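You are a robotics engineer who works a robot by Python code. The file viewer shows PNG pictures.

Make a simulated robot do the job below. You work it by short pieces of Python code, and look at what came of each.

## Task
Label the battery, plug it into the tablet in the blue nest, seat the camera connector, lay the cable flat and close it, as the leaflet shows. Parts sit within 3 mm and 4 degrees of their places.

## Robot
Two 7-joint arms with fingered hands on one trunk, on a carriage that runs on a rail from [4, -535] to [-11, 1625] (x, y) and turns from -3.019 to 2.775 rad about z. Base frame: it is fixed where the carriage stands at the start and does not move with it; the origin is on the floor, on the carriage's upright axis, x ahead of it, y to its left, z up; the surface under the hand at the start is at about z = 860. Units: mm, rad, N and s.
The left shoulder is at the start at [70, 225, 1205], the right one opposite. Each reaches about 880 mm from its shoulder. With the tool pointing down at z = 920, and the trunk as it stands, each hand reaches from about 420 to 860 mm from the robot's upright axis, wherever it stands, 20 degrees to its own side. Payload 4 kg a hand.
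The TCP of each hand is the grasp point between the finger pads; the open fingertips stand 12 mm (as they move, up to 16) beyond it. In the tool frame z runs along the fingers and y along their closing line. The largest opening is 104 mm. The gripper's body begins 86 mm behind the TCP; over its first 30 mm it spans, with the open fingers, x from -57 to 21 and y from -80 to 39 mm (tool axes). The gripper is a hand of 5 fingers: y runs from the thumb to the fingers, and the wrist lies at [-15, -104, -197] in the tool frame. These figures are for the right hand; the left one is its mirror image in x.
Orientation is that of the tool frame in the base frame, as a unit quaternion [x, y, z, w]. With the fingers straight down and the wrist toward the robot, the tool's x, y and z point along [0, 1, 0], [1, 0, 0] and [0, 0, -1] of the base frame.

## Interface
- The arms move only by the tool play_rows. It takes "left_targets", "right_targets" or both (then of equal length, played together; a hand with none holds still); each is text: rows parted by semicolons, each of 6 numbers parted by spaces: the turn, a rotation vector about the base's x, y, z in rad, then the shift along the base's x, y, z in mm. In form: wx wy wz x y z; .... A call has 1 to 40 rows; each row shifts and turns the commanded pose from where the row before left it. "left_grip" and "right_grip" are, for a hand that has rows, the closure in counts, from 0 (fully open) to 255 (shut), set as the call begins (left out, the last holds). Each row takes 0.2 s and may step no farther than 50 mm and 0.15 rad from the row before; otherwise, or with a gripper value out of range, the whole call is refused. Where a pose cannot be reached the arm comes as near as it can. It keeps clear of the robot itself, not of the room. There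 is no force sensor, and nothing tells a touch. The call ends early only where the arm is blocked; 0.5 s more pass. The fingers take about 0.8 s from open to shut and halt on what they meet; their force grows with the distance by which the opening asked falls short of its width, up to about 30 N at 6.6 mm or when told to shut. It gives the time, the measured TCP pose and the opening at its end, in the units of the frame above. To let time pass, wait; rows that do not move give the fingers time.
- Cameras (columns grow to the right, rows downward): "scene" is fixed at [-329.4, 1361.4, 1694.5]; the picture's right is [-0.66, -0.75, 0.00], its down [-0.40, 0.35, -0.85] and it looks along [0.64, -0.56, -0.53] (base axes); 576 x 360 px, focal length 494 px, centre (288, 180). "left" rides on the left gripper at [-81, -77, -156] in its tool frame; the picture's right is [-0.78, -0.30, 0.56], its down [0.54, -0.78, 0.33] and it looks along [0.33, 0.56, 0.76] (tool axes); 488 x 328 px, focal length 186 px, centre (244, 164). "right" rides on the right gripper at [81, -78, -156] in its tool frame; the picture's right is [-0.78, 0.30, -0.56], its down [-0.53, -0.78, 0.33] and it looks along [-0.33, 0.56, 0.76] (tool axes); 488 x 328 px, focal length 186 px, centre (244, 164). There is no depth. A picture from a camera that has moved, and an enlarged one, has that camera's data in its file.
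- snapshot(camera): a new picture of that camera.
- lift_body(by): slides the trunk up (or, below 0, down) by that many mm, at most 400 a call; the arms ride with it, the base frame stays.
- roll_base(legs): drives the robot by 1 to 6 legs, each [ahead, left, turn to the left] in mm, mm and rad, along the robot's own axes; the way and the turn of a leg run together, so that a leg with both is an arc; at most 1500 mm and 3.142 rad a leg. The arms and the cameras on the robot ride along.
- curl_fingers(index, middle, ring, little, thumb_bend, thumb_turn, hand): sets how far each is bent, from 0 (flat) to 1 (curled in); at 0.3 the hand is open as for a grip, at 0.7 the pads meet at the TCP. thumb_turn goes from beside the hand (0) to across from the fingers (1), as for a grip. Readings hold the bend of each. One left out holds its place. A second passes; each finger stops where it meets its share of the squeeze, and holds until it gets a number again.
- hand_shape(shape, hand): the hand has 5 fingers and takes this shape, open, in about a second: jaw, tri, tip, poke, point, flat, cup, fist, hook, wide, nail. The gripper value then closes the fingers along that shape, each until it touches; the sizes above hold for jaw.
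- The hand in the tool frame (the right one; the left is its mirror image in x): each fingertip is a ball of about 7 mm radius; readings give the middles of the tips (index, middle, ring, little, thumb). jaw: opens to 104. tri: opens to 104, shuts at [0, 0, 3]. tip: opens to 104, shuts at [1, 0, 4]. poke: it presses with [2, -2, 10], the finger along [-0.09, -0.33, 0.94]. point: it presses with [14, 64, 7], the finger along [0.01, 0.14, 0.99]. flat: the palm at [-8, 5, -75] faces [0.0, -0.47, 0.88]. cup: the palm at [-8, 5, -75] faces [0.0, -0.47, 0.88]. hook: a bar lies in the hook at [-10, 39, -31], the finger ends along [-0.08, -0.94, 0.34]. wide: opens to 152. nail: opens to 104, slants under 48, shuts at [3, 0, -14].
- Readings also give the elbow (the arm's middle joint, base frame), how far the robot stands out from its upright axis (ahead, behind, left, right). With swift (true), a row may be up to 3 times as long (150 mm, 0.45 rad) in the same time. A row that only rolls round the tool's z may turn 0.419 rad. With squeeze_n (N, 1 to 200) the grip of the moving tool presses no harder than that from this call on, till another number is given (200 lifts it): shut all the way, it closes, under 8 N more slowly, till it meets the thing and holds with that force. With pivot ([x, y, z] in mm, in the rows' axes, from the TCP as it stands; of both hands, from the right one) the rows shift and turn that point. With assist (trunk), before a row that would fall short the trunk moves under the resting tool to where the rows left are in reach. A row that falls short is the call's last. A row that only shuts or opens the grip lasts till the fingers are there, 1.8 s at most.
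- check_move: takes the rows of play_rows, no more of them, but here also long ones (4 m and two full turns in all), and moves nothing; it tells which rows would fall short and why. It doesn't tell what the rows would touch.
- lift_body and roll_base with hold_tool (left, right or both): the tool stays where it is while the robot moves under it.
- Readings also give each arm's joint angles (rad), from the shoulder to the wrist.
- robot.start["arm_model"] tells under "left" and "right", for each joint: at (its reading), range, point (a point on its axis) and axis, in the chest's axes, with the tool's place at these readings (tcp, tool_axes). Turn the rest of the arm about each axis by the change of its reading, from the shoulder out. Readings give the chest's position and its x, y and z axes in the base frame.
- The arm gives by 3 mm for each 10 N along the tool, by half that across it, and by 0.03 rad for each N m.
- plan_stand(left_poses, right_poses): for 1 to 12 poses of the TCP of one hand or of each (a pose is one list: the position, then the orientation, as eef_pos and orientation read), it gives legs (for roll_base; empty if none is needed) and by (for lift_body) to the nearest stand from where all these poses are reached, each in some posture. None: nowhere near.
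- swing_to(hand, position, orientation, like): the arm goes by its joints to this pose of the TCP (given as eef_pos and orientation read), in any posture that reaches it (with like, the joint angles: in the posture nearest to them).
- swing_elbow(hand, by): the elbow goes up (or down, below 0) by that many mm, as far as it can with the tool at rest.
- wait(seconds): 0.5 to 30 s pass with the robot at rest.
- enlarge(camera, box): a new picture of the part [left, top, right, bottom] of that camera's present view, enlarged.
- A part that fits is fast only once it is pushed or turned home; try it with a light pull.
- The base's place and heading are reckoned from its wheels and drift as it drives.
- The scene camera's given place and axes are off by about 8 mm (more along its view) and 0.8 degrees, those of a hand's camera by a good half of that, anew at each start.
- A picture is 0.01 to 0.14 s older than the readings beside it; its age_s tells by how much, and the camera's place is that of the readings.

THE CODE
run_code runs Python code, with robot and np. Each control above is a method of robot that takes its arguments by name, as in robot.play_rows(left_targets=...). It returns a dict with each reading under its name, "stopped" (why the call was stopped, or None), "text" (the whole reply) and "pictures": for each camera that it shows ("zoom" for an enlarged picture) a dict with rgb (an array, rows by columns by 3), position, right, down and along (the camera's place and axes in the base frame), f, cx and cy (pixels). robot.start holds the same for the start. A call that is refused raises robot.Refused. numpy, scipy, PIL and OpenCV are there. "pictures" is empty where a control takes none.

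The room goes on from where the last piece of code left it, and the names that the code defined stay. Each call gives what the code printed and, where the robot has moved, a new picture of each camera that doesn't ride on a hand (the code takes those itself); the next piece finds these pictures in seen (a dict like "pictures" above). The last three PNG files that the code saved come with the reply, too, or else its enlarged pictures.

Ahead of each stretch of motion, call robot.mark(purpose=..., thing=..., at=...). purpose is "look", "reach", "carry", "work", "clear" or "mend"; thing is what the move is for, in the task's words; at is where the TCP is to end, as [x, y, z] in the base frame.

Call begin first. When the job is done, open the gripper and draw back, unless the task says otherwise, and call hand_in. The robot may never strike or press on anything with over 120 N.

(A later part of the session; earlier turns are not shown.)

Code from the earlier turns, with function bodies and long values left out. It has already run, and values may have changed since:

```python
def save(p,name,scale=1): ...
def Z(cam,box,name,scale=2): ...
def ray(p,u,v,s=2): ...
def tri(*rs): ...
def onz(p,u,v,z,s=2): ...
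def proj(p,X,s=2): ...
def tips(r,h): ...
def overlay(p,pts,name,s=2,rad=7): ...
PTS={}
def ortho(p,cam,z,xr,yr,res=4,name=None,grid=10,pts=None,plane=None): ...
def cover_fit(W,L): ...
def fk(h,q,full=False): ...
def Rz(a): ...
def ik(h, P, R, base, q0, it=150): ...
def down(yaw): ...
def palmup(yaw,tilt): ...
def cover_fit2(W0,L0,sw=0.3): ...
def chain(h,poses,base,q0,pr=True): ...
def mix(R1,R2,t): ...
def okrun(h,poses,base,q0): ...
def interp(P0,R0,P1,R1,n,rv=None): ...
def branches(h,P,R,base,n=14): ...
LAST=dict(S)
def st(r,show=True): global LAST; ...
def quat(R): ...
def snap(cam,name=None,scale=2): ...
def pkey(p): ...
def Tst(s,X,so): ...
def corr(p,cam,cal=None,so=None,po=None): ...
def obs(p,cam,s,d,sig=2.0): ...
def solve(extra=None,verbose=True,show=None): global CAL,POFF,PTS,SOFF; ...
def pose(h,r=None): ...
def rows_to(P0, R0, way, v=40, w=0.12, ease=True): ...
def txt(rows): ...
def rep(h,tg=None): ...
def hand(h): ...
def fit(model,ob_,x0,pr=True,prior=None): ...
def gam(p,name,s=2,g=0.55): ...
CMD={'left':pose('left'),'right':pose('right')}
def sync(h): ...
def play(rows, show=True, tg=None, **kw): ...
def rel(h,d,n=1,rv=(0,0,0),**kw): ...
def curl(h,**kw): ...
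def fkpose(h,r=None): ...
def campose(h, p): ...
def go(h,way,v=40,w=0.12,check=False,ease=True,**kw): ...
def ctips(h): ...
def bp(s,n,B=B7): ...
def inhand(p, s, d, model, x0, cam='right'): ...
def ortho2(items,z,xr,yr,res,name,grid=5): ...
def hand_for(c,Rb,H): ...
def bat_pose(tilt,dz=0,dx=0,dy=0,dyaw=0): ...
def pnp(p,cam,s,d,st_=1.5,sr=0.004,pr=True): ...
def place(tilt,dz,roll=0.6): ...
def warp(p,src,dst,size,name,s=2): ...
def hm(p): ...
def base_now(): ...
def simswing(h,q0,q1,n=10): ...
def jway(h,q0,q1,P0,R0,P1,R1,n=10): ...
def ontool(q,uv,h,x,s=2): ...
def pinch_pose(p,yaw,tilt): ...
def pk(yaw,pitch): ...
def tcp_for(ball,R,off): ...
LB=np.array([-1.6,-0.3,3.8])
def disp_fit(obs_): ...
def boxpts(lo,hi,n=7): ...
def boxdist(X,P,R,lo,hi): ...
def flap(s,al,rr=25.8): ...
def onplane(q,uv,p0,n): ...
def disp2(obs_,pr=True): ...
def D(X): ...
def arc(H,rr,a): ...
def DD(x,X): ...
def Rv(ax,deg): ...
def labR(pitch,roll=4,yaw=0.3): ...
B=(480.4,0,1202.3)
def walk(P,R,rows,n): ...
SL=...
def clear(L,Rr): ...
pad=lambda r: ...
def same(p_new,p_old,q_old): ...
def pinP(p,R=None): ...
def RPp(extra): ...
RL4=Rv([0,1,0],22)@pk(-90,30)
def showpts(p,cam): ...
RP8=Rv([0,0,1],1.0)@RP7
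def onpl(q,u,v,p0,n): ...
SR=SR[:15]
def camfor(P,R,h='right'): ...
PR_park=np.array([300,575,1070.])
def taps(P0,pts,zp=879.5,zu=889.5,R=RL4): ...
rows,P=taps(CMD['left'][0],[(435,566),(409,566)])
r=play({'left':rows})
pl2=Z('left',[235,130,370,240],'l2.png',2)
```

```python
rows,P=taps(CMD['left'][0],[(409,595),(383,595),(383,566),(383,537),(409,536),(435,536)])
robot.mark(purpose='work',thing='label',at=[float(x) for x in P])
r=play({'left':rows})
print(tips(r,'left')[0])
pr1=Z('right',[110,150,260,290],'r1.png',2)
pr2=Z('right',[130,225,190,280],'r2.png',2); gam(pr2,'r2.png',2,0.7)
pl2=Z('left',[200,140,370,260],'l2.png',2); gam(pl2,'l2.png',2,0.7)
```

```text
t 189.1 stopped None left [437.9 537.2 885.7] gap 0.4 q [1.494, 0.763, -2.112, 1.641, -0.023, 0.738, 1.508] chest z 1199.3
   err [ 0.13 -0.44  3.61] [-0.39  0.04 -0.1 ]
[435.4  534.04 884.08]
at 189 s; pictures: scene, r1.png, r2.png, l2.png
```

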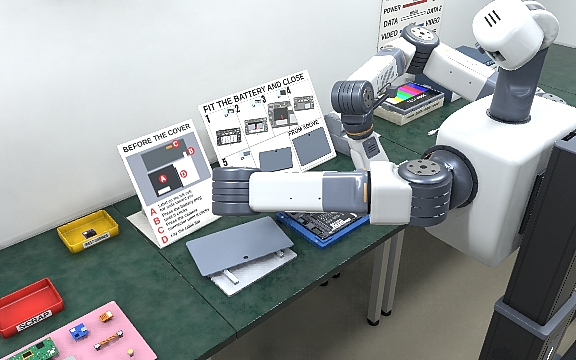

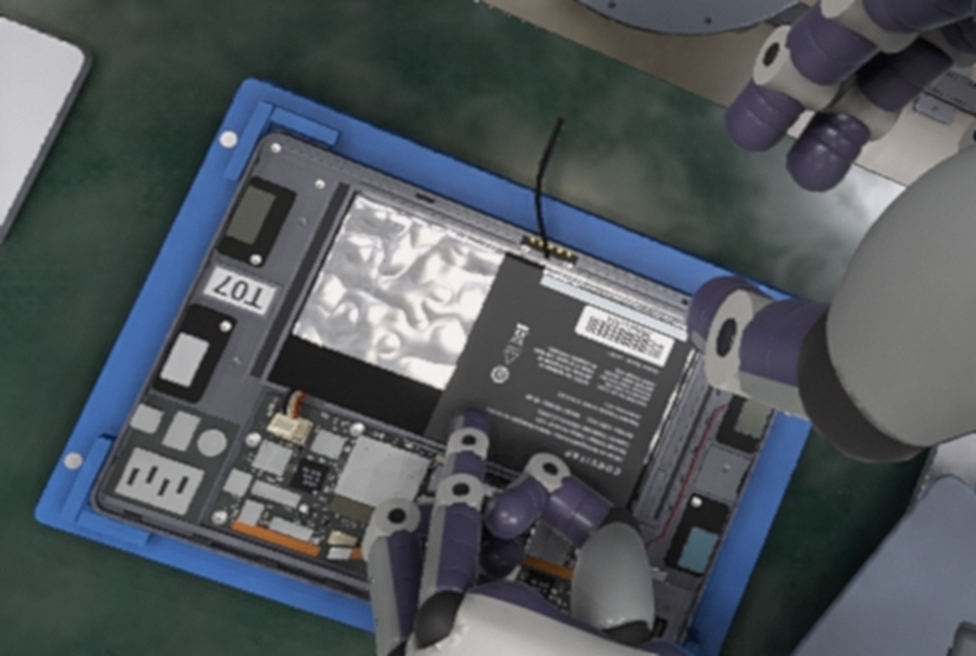

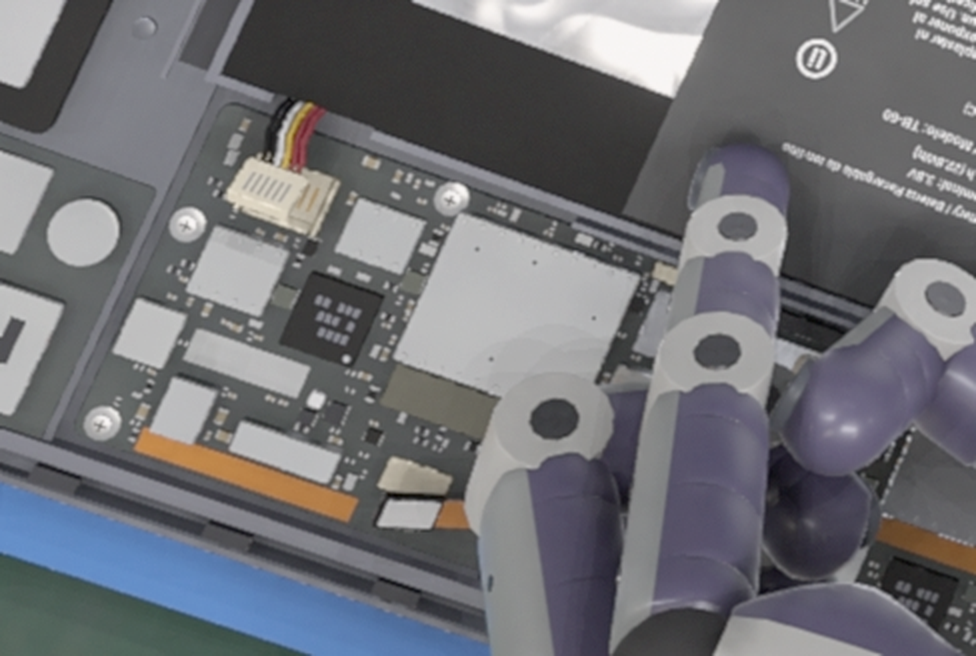

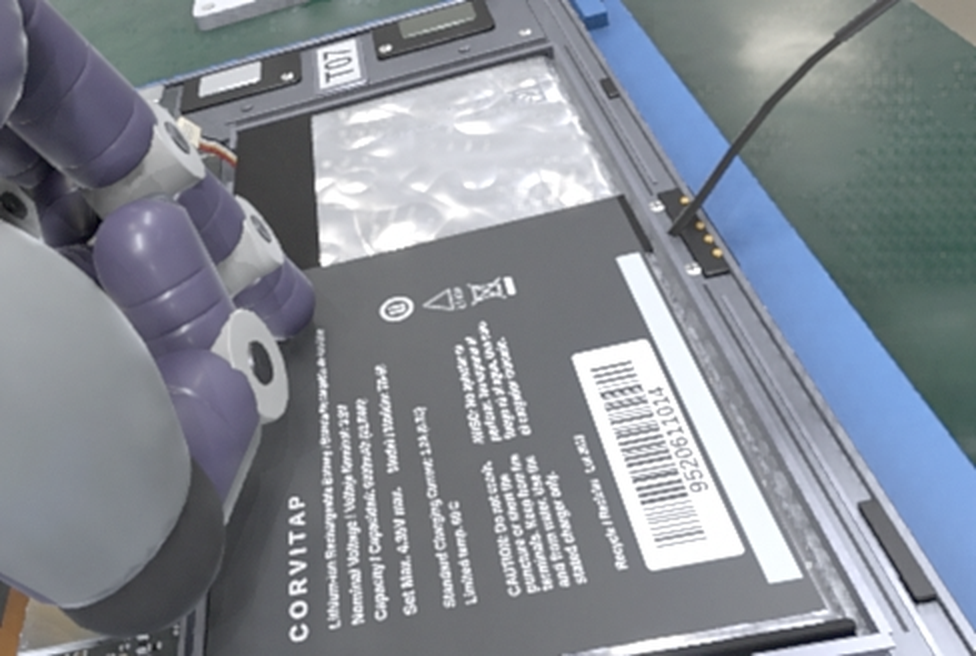

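```python
qr=pnp(pr1,'right',2,{'screw nr':(275,148),'screw nr2':(320,184),'spk B':(226,325),'spk A':(256,259),'bs nr':(357,429),'nscrew nr':(228,139),'bs fr':(219,517),'nscrew fr':(72,460),'spk C':(695,503)})
qr2=same(pr2,pr1,qr)
print('check',proj(qr2,PTS['bs nr'],2),proj(qr2,PTS['bs fr'],2),proj(qr2,PTS['sock'],2))
pr3=Z('right',[141,229,167,249],'r3.png',2); gam(pr3,'r3.png',2,0.8)
pr4=Z('right',[195,195,250,265],'r4.png',2); gam(pr4,'r4.png',2,0.6)
pl3=Z('left',[215,155,255,185],'l3.png',2); gam(pl3,'l3.png',2,0.9)
```

```text
pnp [-0.63  0.26  0.28] [0.01 0.09 0.07] [ 2. -0. -1.  0. -0.  1. -0.  0. -0. -0. -0. -0. -0. -0.  0. -0.  1. -0.]
check [452.62 196.8 ] [101.1  420.82] [280.9  192.38]
at 189 s; pictures: r3.png, r4.png, l3.png
```

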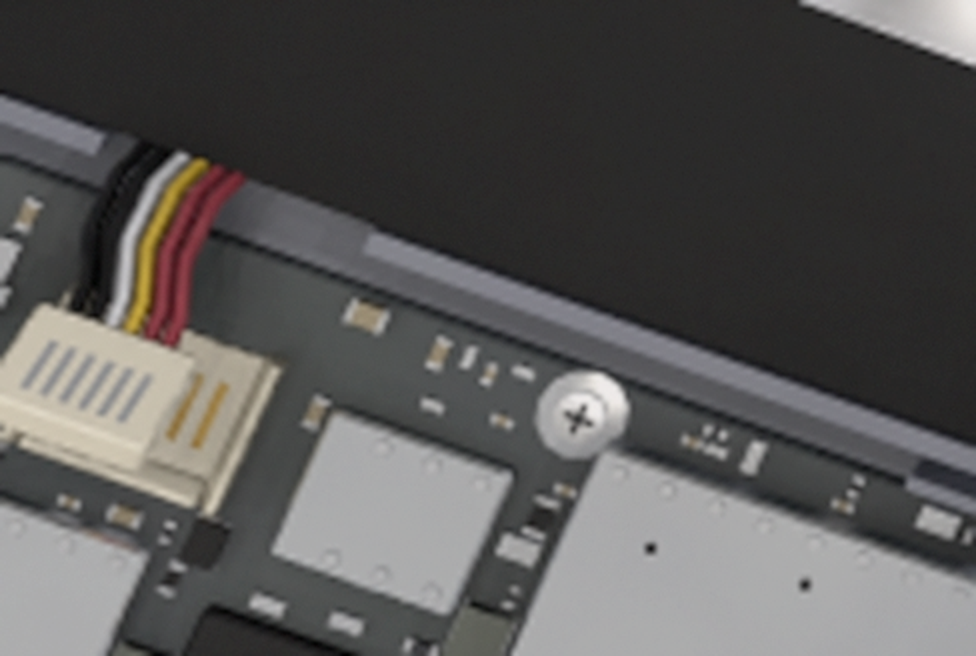

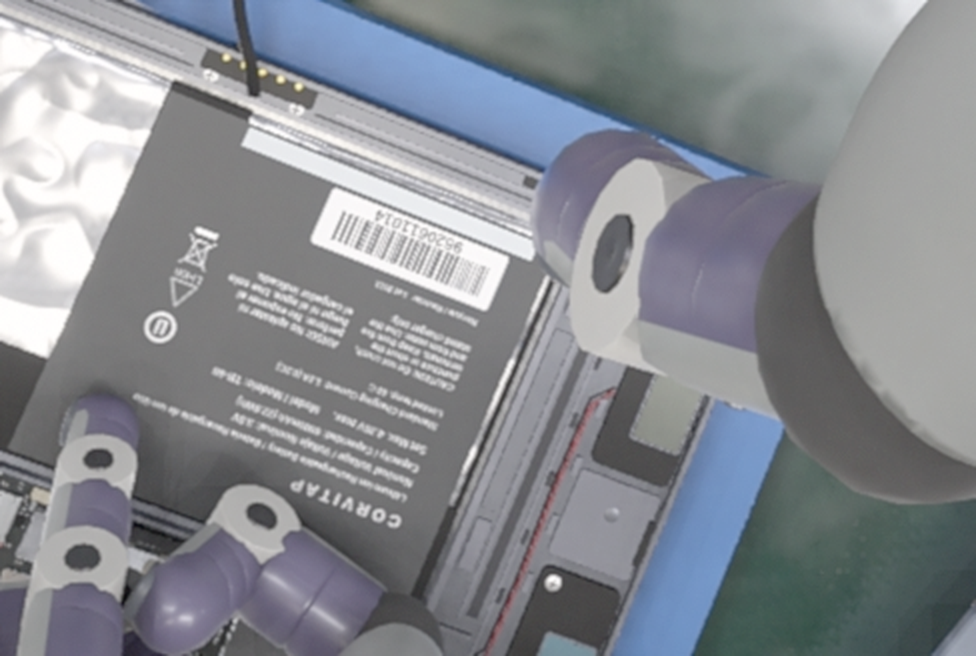

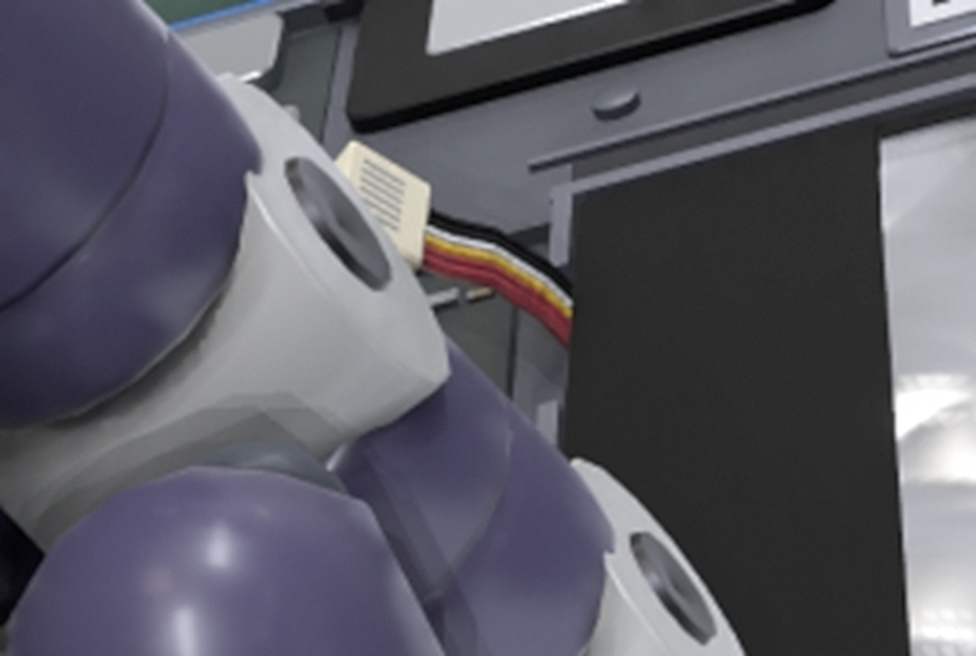

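```python
qr3=same(pr3,pr1,qr); qr4=same(pr4,pr1,qr)
ql2=pnp(pl2,'left',2,{'screw nr2':(526,32),'spk A':(465,17),'spk B':(288,76)}) if False else None
print(showpts(pl2,'left'))
pr5=Z('right',[136,228,158,246],'r3.png',2); gam(pr5,'r3.png',2,0.9); qr5=same(pr5,pr1,qr)
pr6=Z('right',[150,255,176,277],'r4.png',2); gam(pr6,'r4.png',2,0.8); qr6=same(pr6,pr1,qr)
print('bs nr',proj(qr3,PTS['bs nr'],2))
print('label: nr',onz(qr4,171,92,878),'fr',onz(qr4,8,449,878),'left edge',onz(qr4,544,280,878),onz(qr4,412,594,878),onz(qr4,450,505,878),'bat left',onz(qr4,550,283,877.7),onz(qr4,457,508,877.7))
print('bat far-right',onz(qr2,221,75,877.7), 'far edge',onz(qr3,900,420,877.7),onz(qr3,240,172,877.7))
```

```text
left {'bs fr': [37, 208], 'bs m': [12, 436], 'bs nl': [170, 568], 'bs nr': [205, 240], 'nscrew fr': [81, 111], 'screw nr2': [523, 38], 'spk A': [384, 55], 'spk B': [286, 82]}
None
bs nr [585.3  408.12]
label: nr [370.45 519.32 878.  ] fr [448.68 519.53 878.  ] left edge [377.51 607.36 878.  ] [447.53 608.3  878.  ] [427.87 608.15 878.  ] bat left [377.69 608.87 877.7 ] [428.04 609.85 877.7 ]
bat far-right [450.43 454.23 877.7 ] far edge [449.86 511.15 877.7 ] [449.78 470.55 877.7 ]
at 189 s; pictures: r3.png, r4.png
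```

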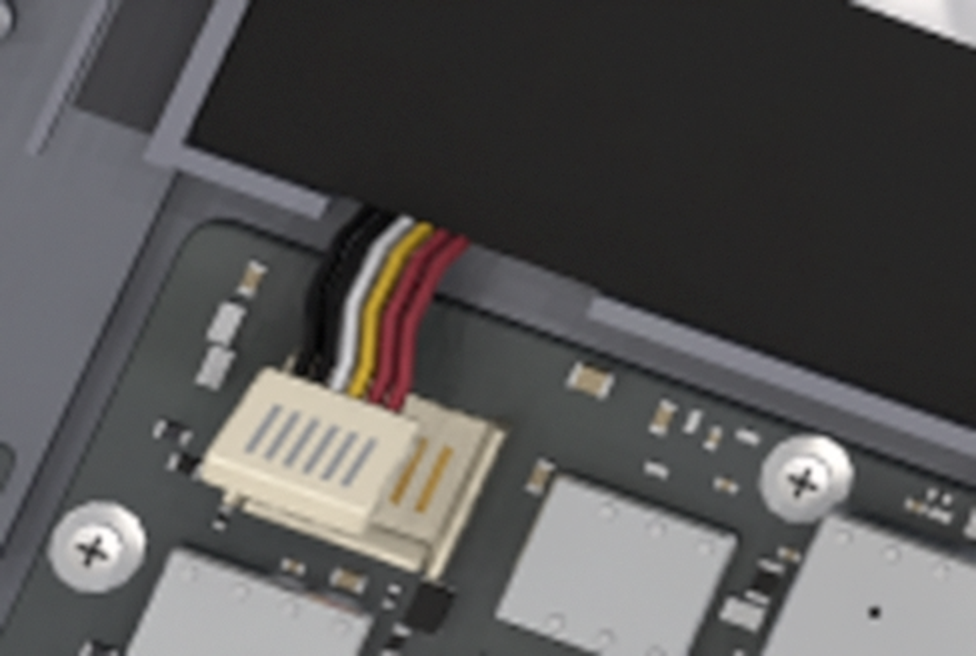

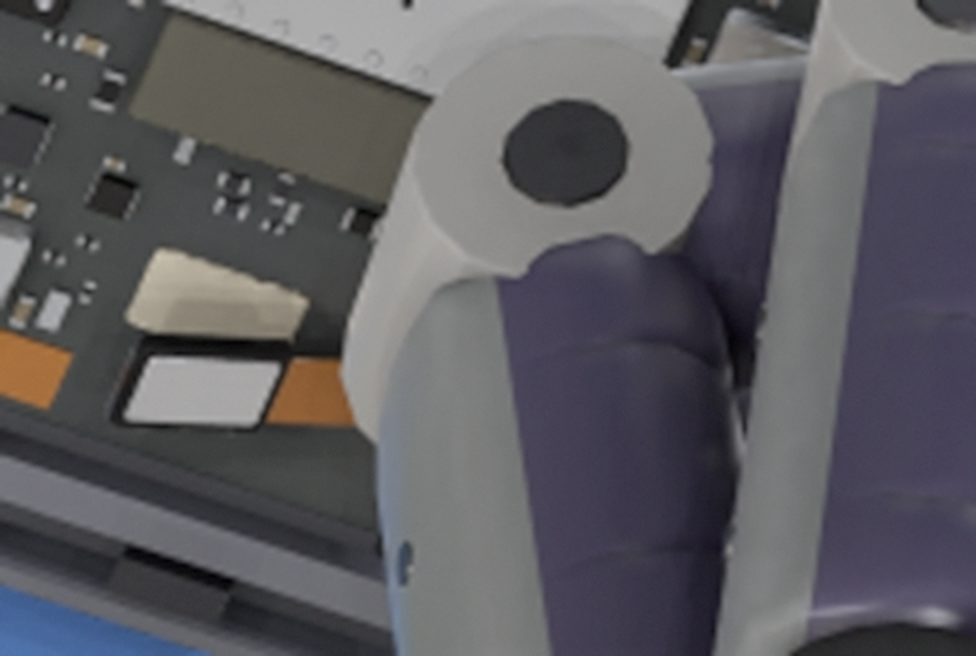

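```python
PTS['ps r']=onz(qr4,210,75,878.3); PTS['ps l']=onz(qr4,297,110,878.3); print(PTS['ps r'],PTS['ps l'])
ql2=pnp(pl2,'left',2,{'screw nr2':(526,32),'spk A':(388,46),'spk B':(288,76),'ps r':(656,205),'ps l':(693,270)})
ql3=same(pl3,pl2,ql2)
for n,a,b in [('nr',(272,368),(430,181)),('fr',(201,466),(352,142)),('nl',(418,425),(420,266))]:
    print(n,tri(ray(qr5,*a),ray(ql3,*b)))
print('bat corner',onz(qr5,187,142,877.7),onz(ql3,573,197,877.7))
for z in (878,879):
    print('socket',z,onz(qr5,509,429,z),onz(qr5,436,582,z),onz(qr5,226,503,z),onz(qr5,291,358,z))
print('bs',onz(qr5,96,549,876.9),onz(qr5,804,482,876.9))
print('wire root',onz(qr5,412,222,877),onz(ql3,571,310,877))
for z in (878,): print('cam socket',[onz(qr6,u,v,z) for u,v in [(160,248),(310,300),(125,318)]])
for z in (884,885,886): print('cam conn',z,[onz(qr6,u,v,z) for u,v in [(142,348),(294,352),(262,432),(113,425)]])
```

```text
[364.18 525.16 878.3 ] [364.07 544.57 878.3 ]
pnp [ 0.8   1.66 -1.05] [ 0.   -0.06  0.04] [-0. -2. -1.  1.  1. -1.  0.  1. -0.  0.]
nr (array([455.87, 465.97, 888.25]), [0.2, 0.2])
fr (array([459.96, 465.56, 892.2 ]), [0.1, 0.1])
nl (array([456.32, 474.43, 887.31]), [0.1, 0.1])
bat corner [450.27 454.11 877.7 ] [450.81 453.05 877.7 ]
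socket 878 [458.96 477.62 878.  ] [468.44 477.58 878.  ] [468.33 464.91 878.  ] [459.46 464.71 878.  ]
socket 879 [458.5  477.78 879.  ] [467.96 477.74 879.  ] [467.84 465.1  879.  ] [459.  464.9 879. ]
bs [473.76 459.19 876.9 ] [456.48 494.12 876.9 ]
wire root [450.37 467.41 877.  ] [450.59 466.19 877.  ]
cam socket [array([495.4 , 502.84, 878.  ]), array([495.34, 512.63, 878.  ]), array([500.06, 502.7 , 878.  ])]
cam conn 884 [array([497.99, 504.96, 884.  ]), array([495.23, 513.48, 884.  ]), array([500.31, 513.75, 884.  ]), array([502.83, 505.33, 884.  ])]
cam conn 885 [array([497.41, 505.05, 885.  ]), array([494.66, 513.54, 885.  ]), array([499.74, 513.81, 885.  ]), array([502.24, 505.42, 885.  ])]
cam conn 886 [array([496.84, 505.14, 886.  ]), array([494.1 , 513.61, 886.  ]), array([499.16, 513.88, 886.  ]), array([501.66, 505.51, 886.  ])]
at 189 s; pictures: none, as the robot has not moved
```

```python
from PIL import Image, ImageDraw
def circ(p,q,X,r,name,s=2,g=0.7,extra=()):
    im=Image.fromarray((255*(np.asarray(p['rgb'])/255.)**g).astype(np.uint8)).resize((p['rgb'].shape[1]*s,p['rgb'].shape[0]*s),Image.BICUBIC)
    d=ImageDraw.Draw(im); X=np.array(X,float); v=X-q['position']; v/=np.linalg.norm(v); a=np.cross(v,[0,0,1.]); a/=np.linalg.norm(a); b=np.cross(v,a)
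    pts=[tuple(proj(q,X+r*(np.cos(t)*a+np.sin(t)*b),s)) for t in np.linspace(0,2*np.pi,40)]
    d.line(pts,fill=(255,255,0),width=1)
    for E in extra:
        u,v_=proj(q,np.array(E,float),s); d.ellipse([u-3,v_-3,u+3,v_+3],outline=(255,0,0))
    im.save(name)
ball=CMD['left'][0]+RL4@LB; print(ball)
b=np.array([435,536,885.3])
circ(pr2,qr2,b,7.5,'a.png'); circ(pl2,ql2,b,7.5,'b.png')
```

```text
[435.  536.  879.5]
at 189 s; pictures: a.png, b.png
```

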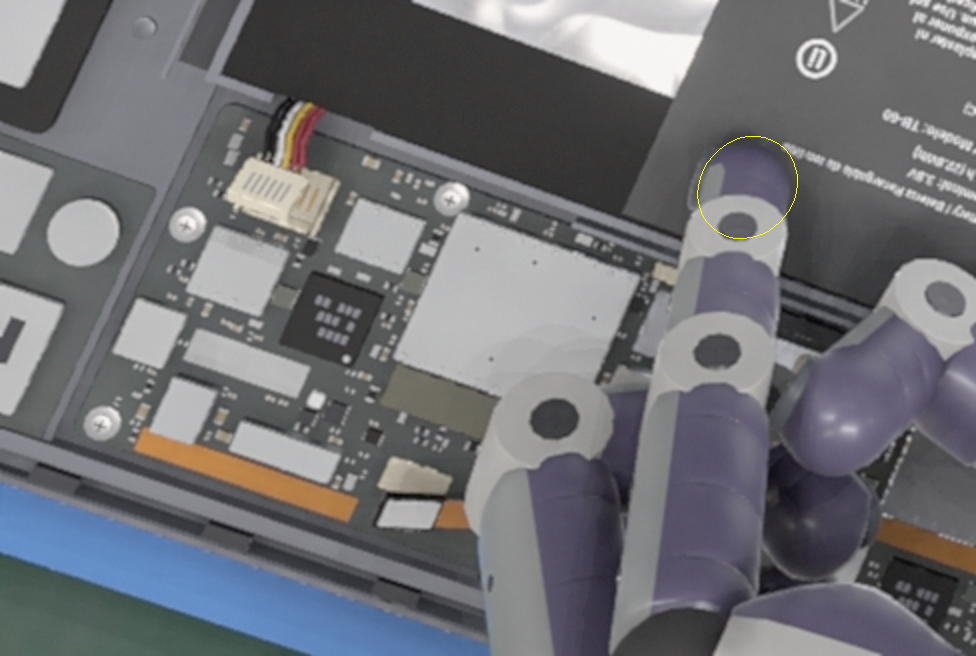

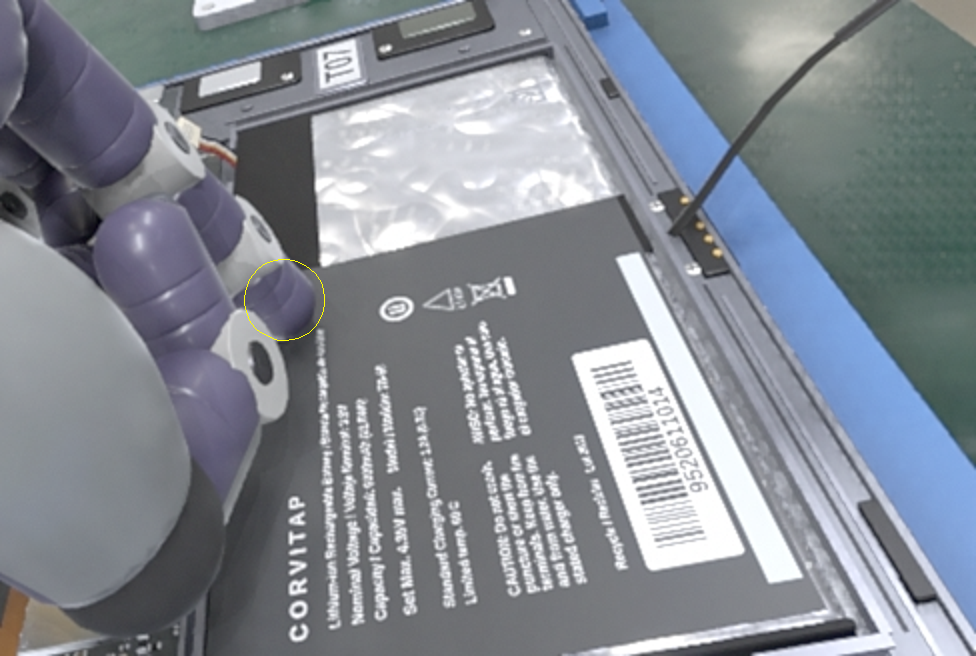

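```python
def LBp(x,y,z,R=None):
    R=RL4 if R is None else R
    return (tcp_for((x,y,z),R,LB),R)
robot.mark(purpose='work',thing='label',at=[float(x) for x in LBp(432,540,880)[0]])
rows=[np.array([0,0,0,-1.0,1.4,0]),np.array([0,0,0,-1.2,1.6,0.2]),np.array([0,0,0,-0.6,0.8,0.6]),np.array([0,0,0,0.4,-0.4,3.0])]
r=play({'left':rows},show=False)
way=[LBp(433,538,895),LBp(444,490,906),LBp(450.5,471.8,902)]
robot.mark(purpose='reach',thing='battery plug',at=[float(x) for x in way[-1][0]])
r=go('left',way,v=[12,25,12])
print(tips(r,'left')[0])
pr1=Z('right',[110,150,260,290],'r1.png',2)
pr5=Z('right',[130,215,170,250],'r3.png',2); gam(pr5,'r3.png',2,0.9)
pl2=Z('left',[215,170,305,240],'l2.png',2); gam(pl2,'l2.png',2,0.8)
```

```text
t 191.9 stopped None left [453.3 472.7 904.2] gap 0.4 q [1.515, 0.616, -2.073, 1.613, 0.002, 0.648, 1.59] chest z 1199.3
   err [ 0.03 -0.74 -0.39] [ 0.09  0.18 -0.11]
[450.5  470.18 903.42]
at 192 s; pictures: scene, r1.png, r3.png, l2.png
```

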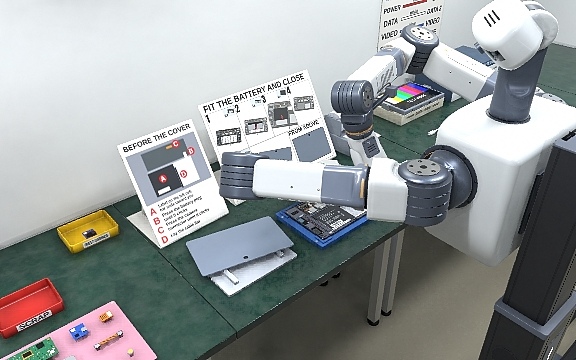

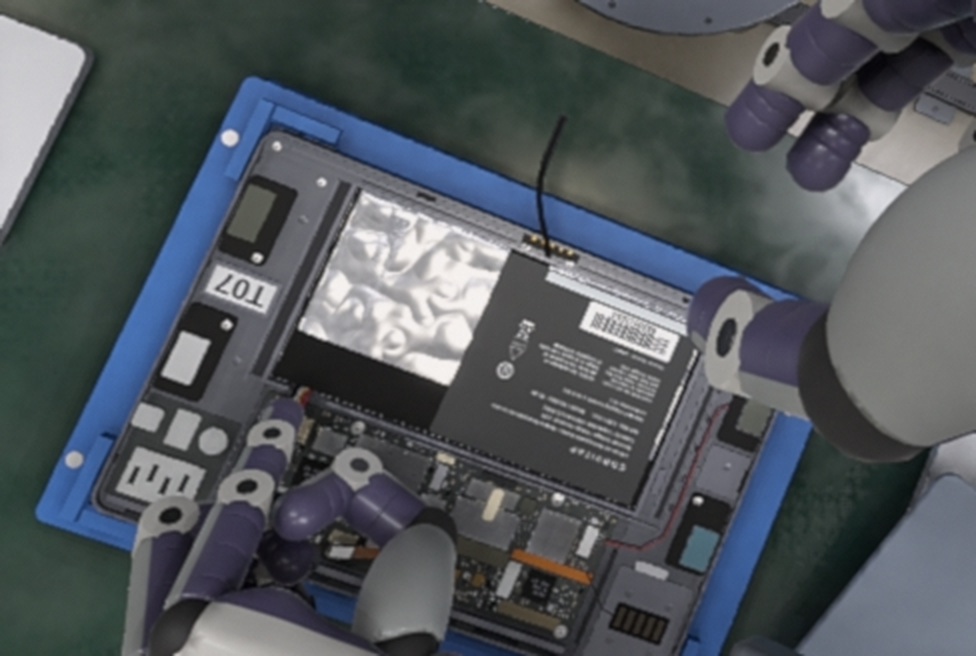

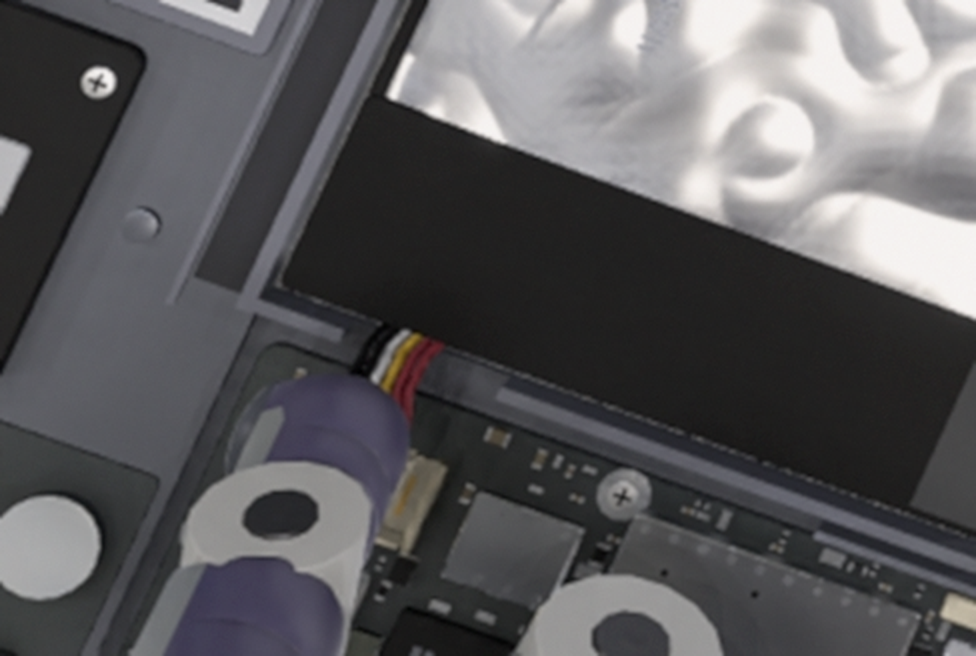

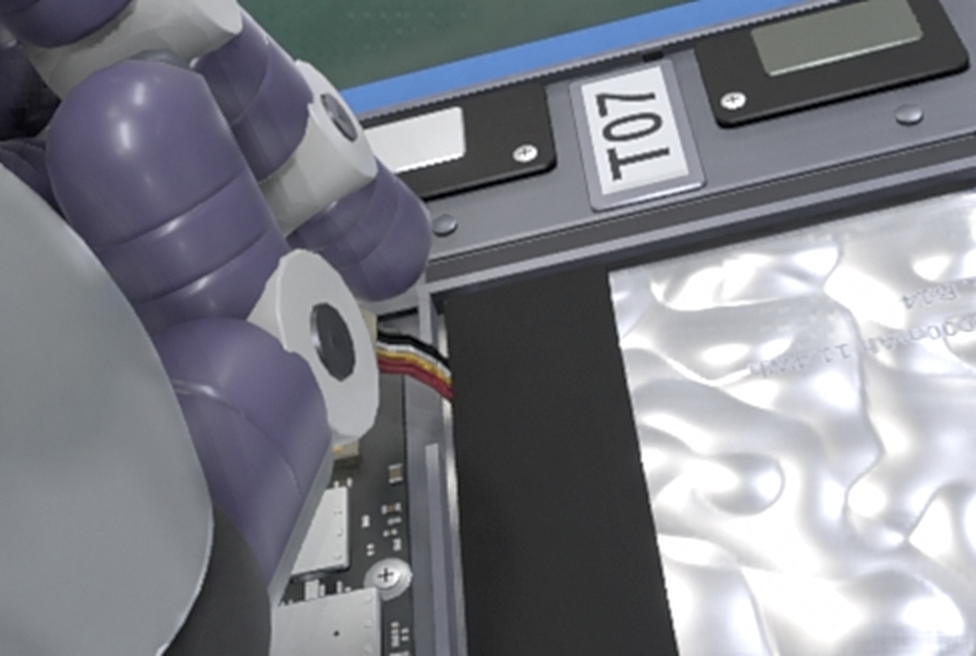

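```python
qr=pnp(pr1,'right',2,{'screw nr':(277,146),'screw nr2':(321,182),'spk B':(227,324),'spk A':(257,257),'bs nr':(358,428),'nscrew nr':(230,137),'bs nl':(558,498),'nscrew fr':(74,459),'spk C':(696,502),'bs fl':(560,631)})
qr5=same(pr5,pr1,qr)
print('check',proj(qr5,PTS['bs nr'],2),proj(qr5,PTS['spk B'],2))
ql2=pnp(pl2,'left',2,{'spk A':(733,100),'spk B':(526,153),'bs nr':(386,575)})
print('bat corner',onz(qr5,282,284,877.7),onz(ql2,443,293,877.7),'far edge',onz(qr5,900,505,877.7),onz(ql2,465,650,877.7))
print('label fr',onz(qr5,907,507,878),onz(qr5,972,362,878), 'label fl',onz(qr,631,508,878),'nr',onz(qr,511,251,878))
print('ball',tri(ray(qr5,325,455),ray(ql2,380,245)))
print('wire',onz(qr5,414,333,877),onz(ql2,452,382,877))
bb=np.array([451.5,470.5,902.5])
circ(pr5,qr5,bb,7.3,'a.png',extra=[(458.1,471,890),(463.6,471.3,878.5)]); circ(pl2,ql2,bb,7.3,'b.png',extra=[(458.1,471,890),(463.6,471.3,878.5)])
```

```text
pnp [-0.82  0.84 -0.04] [0.13 0.12 0.  ] [ 2. -0. -0.  0.  0.  0.  0.  1.  0. -1. -1.  0. -1.  2. -1. -1.  1. -1.  0.  0.]
check [626.   489.18] [100.44  79.  ]
pnp [ 1.41  0.89 -0.21] [-0.05 -0.04  0.41] [-0.  0. -0. -1.  1.  1.]
bat corner [448.49 455.4  877.7 ] [448.22 454.06 877.7 ] far edge [447.59 519.72 877.7 ] [447.61 506.01 877.7 ]
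label fr [447.4  520.46 878.  ] [431.76 520.31 878.  ] label fl [447.78 610.28 878.  ] nr [368.2  520.27 878.  ]
ball (array([450.26, 470.89, 901.55]), [1.0, 1.0])
wire [448.76 468.83 877.  ] [447.79 468.77 877.  ]
at 192 s; pictures: a.png, b.png
```

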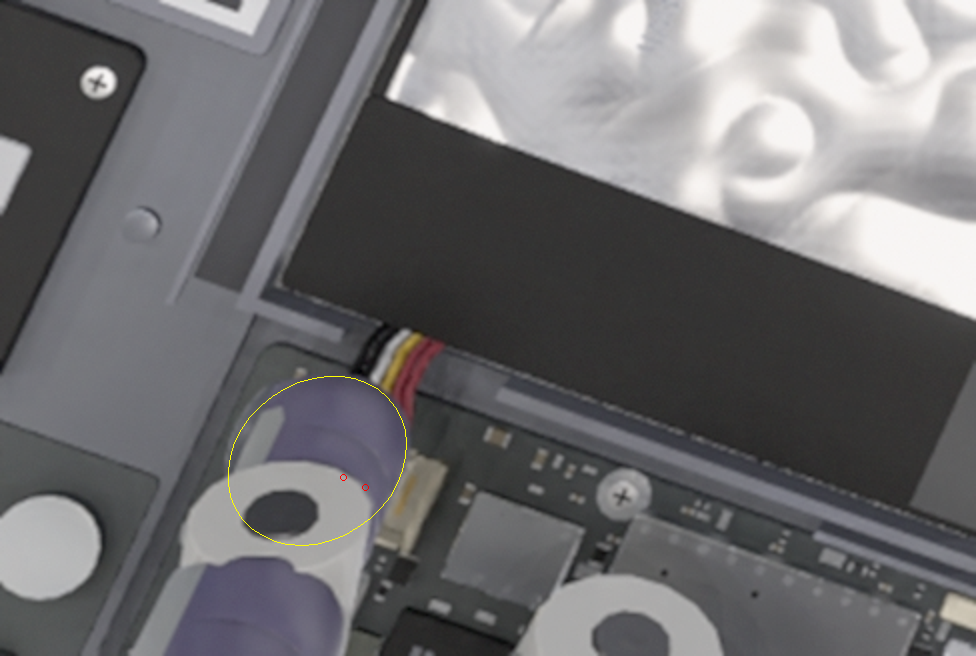

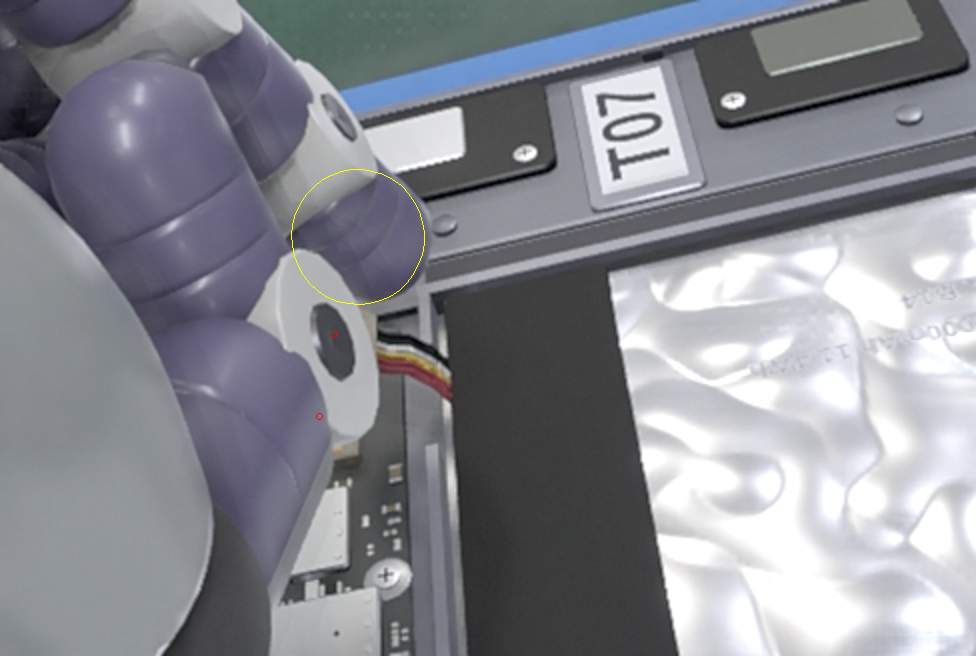

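```python
way=[LBp(453.3,472.1,896.8),LBp(458,472.1,892.3),LBp(461.8,472.1,887),LBp(462.3,472.1,880)]
robot.mark(purpose='work',thing='battery plug',at=[float(x) for x in way[-1][0]])
rows=rows_to(*CMD['left'],way,[4,3,3,2.5])+[np.zeros(6)]
r=play({'left':rows})
print(tips(r,'left')[0])
pr5=Z('right',[130,215,170,250],'r3.png',2); gam(pr5,'r3.png',2,0.9)
pl2=Z('left',[225,175,285,220],'l2.png',2); gam(pl2,'l2.png',2,0.8)
```

```text
t 194.2 stopped None left [463.4 473.6 885.2] gap 0.4 q [1.463, 0.585, -2.059, 1.525, 0.003, 0.689, 1.56] chest z 1198.9
   err [-1.67 -0.14  2.61] [-0.04  0.15 -0.2 ]
[460.3  471.32 884.77]
at 194 s; pictures: scene, r3.png, l2.png
```

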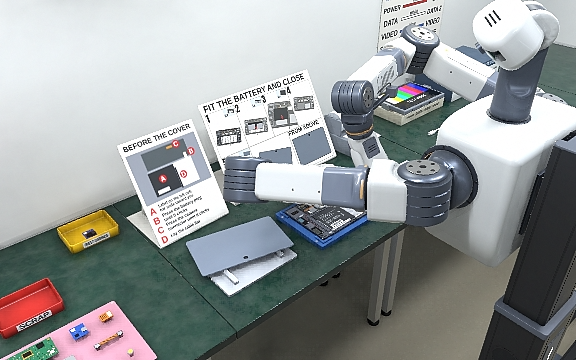

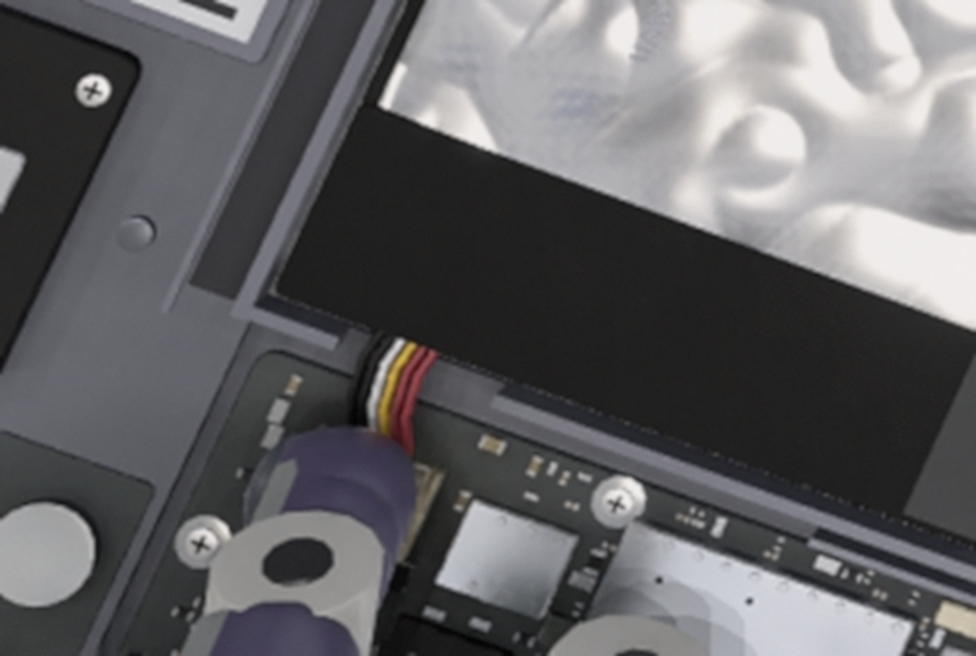

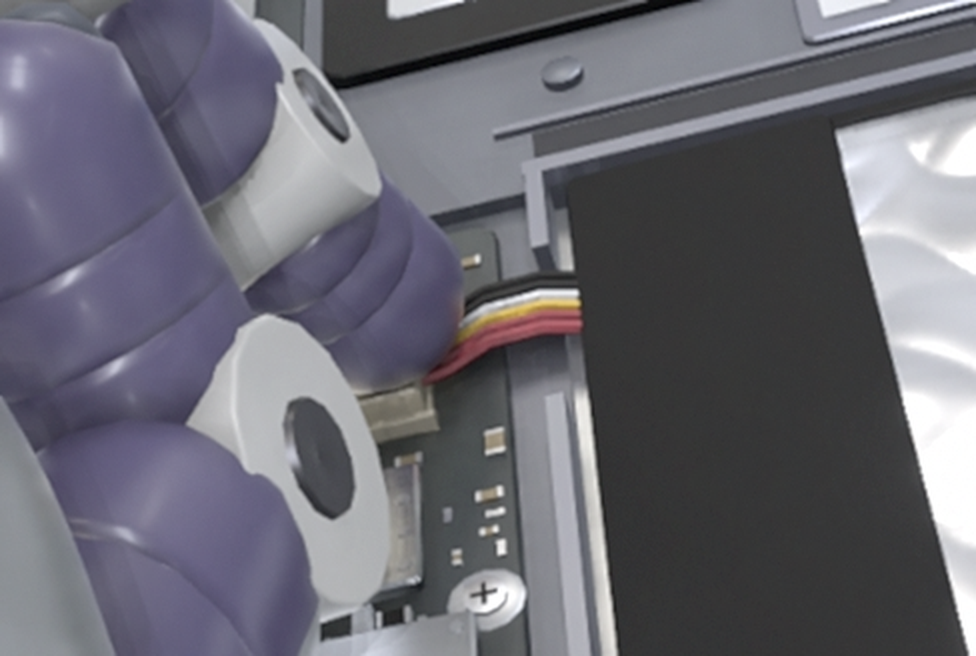

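```python
robot.mark(purpose='work',thing='battery plug',at=[float(x) for x in LBp(462.8,472.1,876.5)[0]])
r=play({'left':[np.array([0,0,0,0.3,0,-2]),np.array([0,0,0,0.2,0,-1.5]),np.zeros(6)]})
print(tips(r,'left')[0])
way=[LBp(462.5,472.3,890),LBp(470,482,903),LBp(497,509,903)]
robot.mark(purpose='reach',thing='camera connector',at=[float(x) for x in way[-1][0]])
r=go('left',way,v=[7,15,15])
print(tips(r,'left')[0])
pr1=Z('right',[110,150,260,290],'r1.png',2)
pr5=Z('right',[130,222,180,282],'r3.png',2); gam(pr5,'r3.png',2,0.9)
pl2=Z('left',[225,150,315,225],'l2.png',2); gam(pl2,'l2.png',2,0.8)
```

```text
t 195.3 stopped None left [464.6 473.1 885.3] gap 0.4 q [1.459, 0.583, -2.058, 1.52, 0.005, 0.693, 1.559] chest z 1198.8
   err [-0.97 -0.64  6.21] [-0.12  0.06 -0.04]
[461.51 470.81 884.87]
t 197.2 stopped None left [499.1 511.8 905.1] gap 0.4 q [1.511, 0.614, -2.066, 1.424, -0.003, 0.833, 1.597] chest z 1198.6
   err [-0.67  1.16 -0.49] [ 0.09  0.18 -0.11]
[495.16 510.94 903.13]
at 197 s; pictures: scene, r1.png, r3.png, l2.png
```

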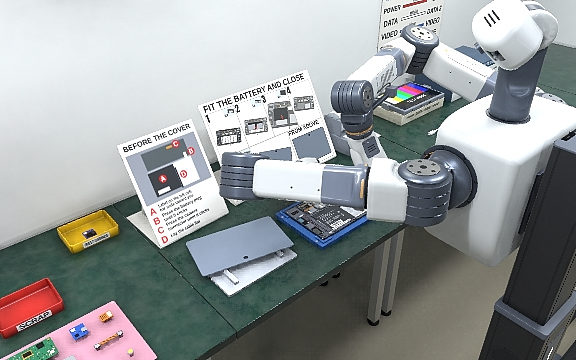

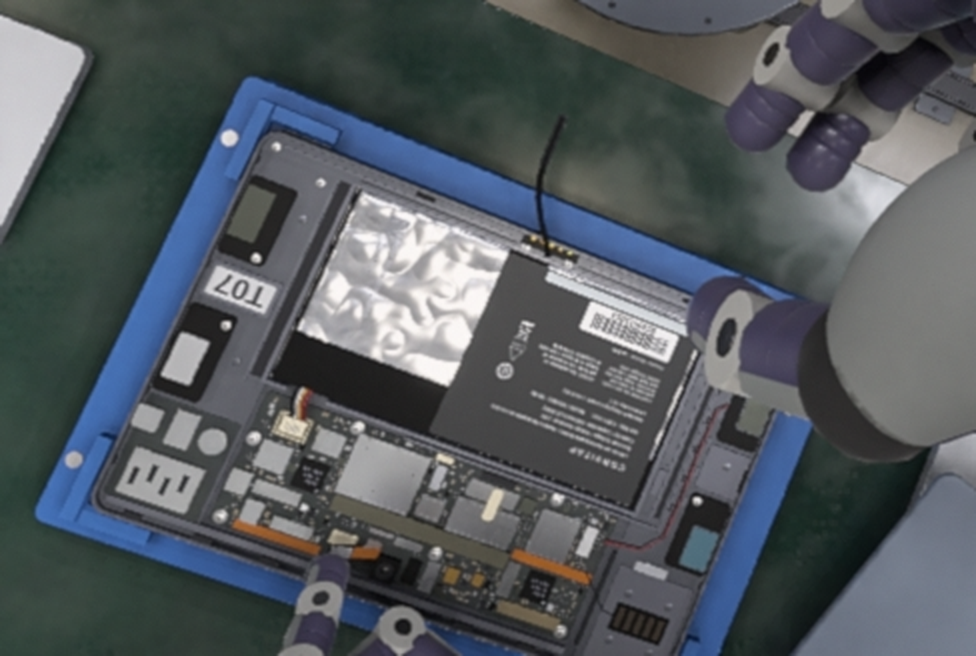

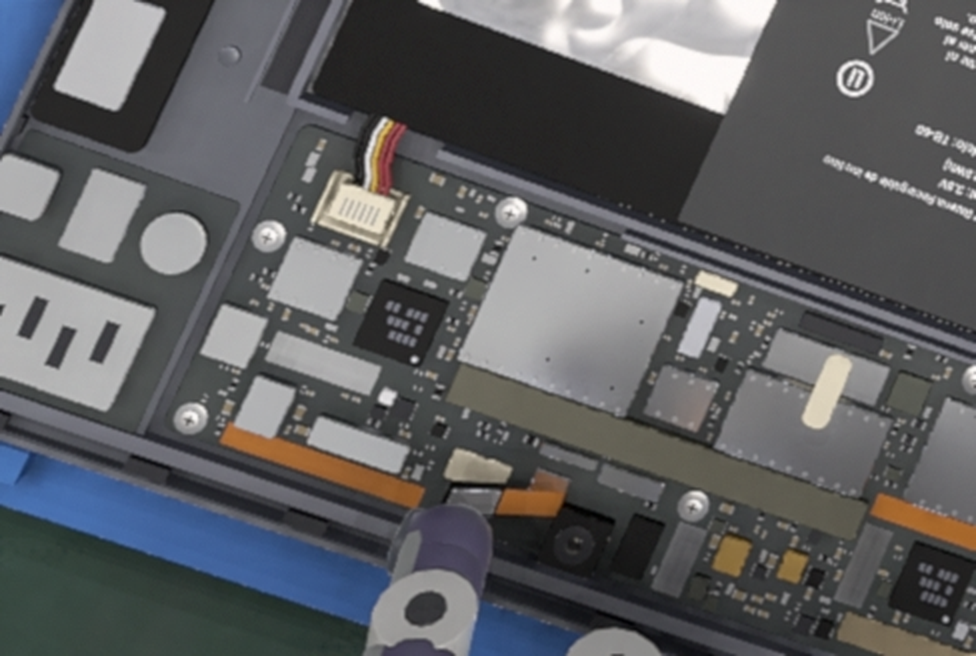

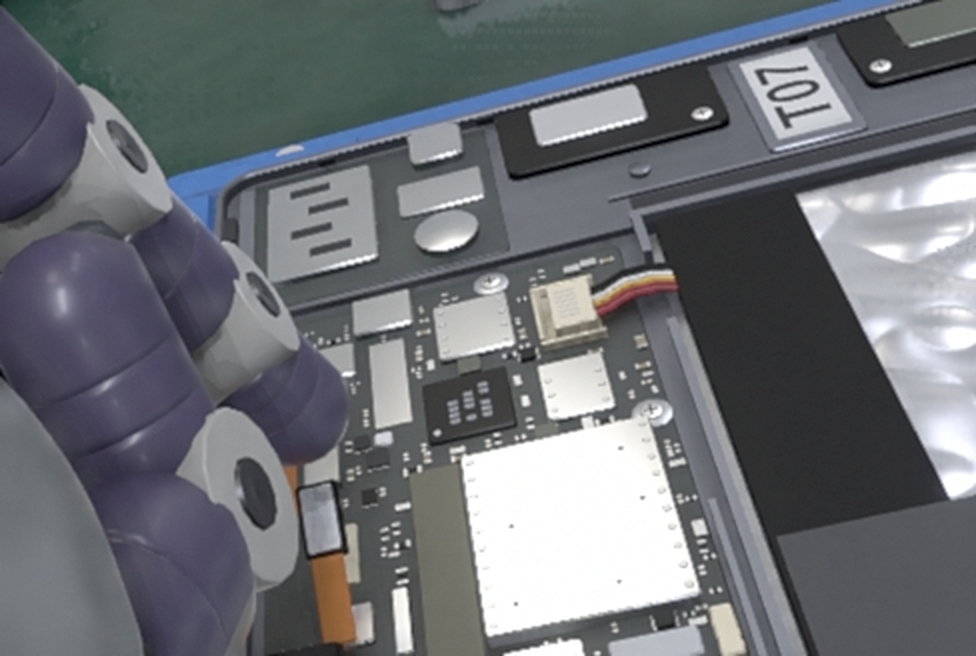

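```python
qr=pnp(pr1,'right',2,{'screw nr':(276,147),'screw nr2':(320,183),'spk B':(226,325),'spk A':(256,258),'bs nr':(358,428),'nscrew nr':(229,138),'bs nl':(557,498),'nscrew fr':(73,459),'spk C':(696,502),'bs fl':(560,631),'bs fr':(220,516),'bs m':(435,553)})
ql2=pnp(pl2,'left',2,{'spk A':(880,65),'spk B':(702,114),'bs nr':(652,410)})
pl3=Z('left',[268,175,298,195],'l3.png',2); gam(pl3,'l3.png',2,1.0); ql3=same(pl3,pl2,ql2)
pl4=Z('left',[236,195,276,228],'l4.png',2); gam(pl4,'l4.png',2,0.8); ql4=same(pl4,pl2,ql2)
pr6=Z('right',[155,258,183,278],'r4.png',2); gam(pr6,'r4.png',2,0.8); qr6=same(pr6,pr1,qr)
```

```text
pnp [-0.49  1.06 -0.09] [ 0.25  0.06 -0.01] [ 2. -0. -0.  0.  0.  0.  0.  0. -0. -1. -1.  0. -1.  2.  0. -0.  1. -1. -0.  0.  0. -1.  0.  0.]
pnp [ 0.85  1.93 -0.37] [-0.   -0.04  0.04] [-0.  0.  0. -2. -0.  1.]
at 197 s; pictures: l3.png, l4.png, r4.png
```

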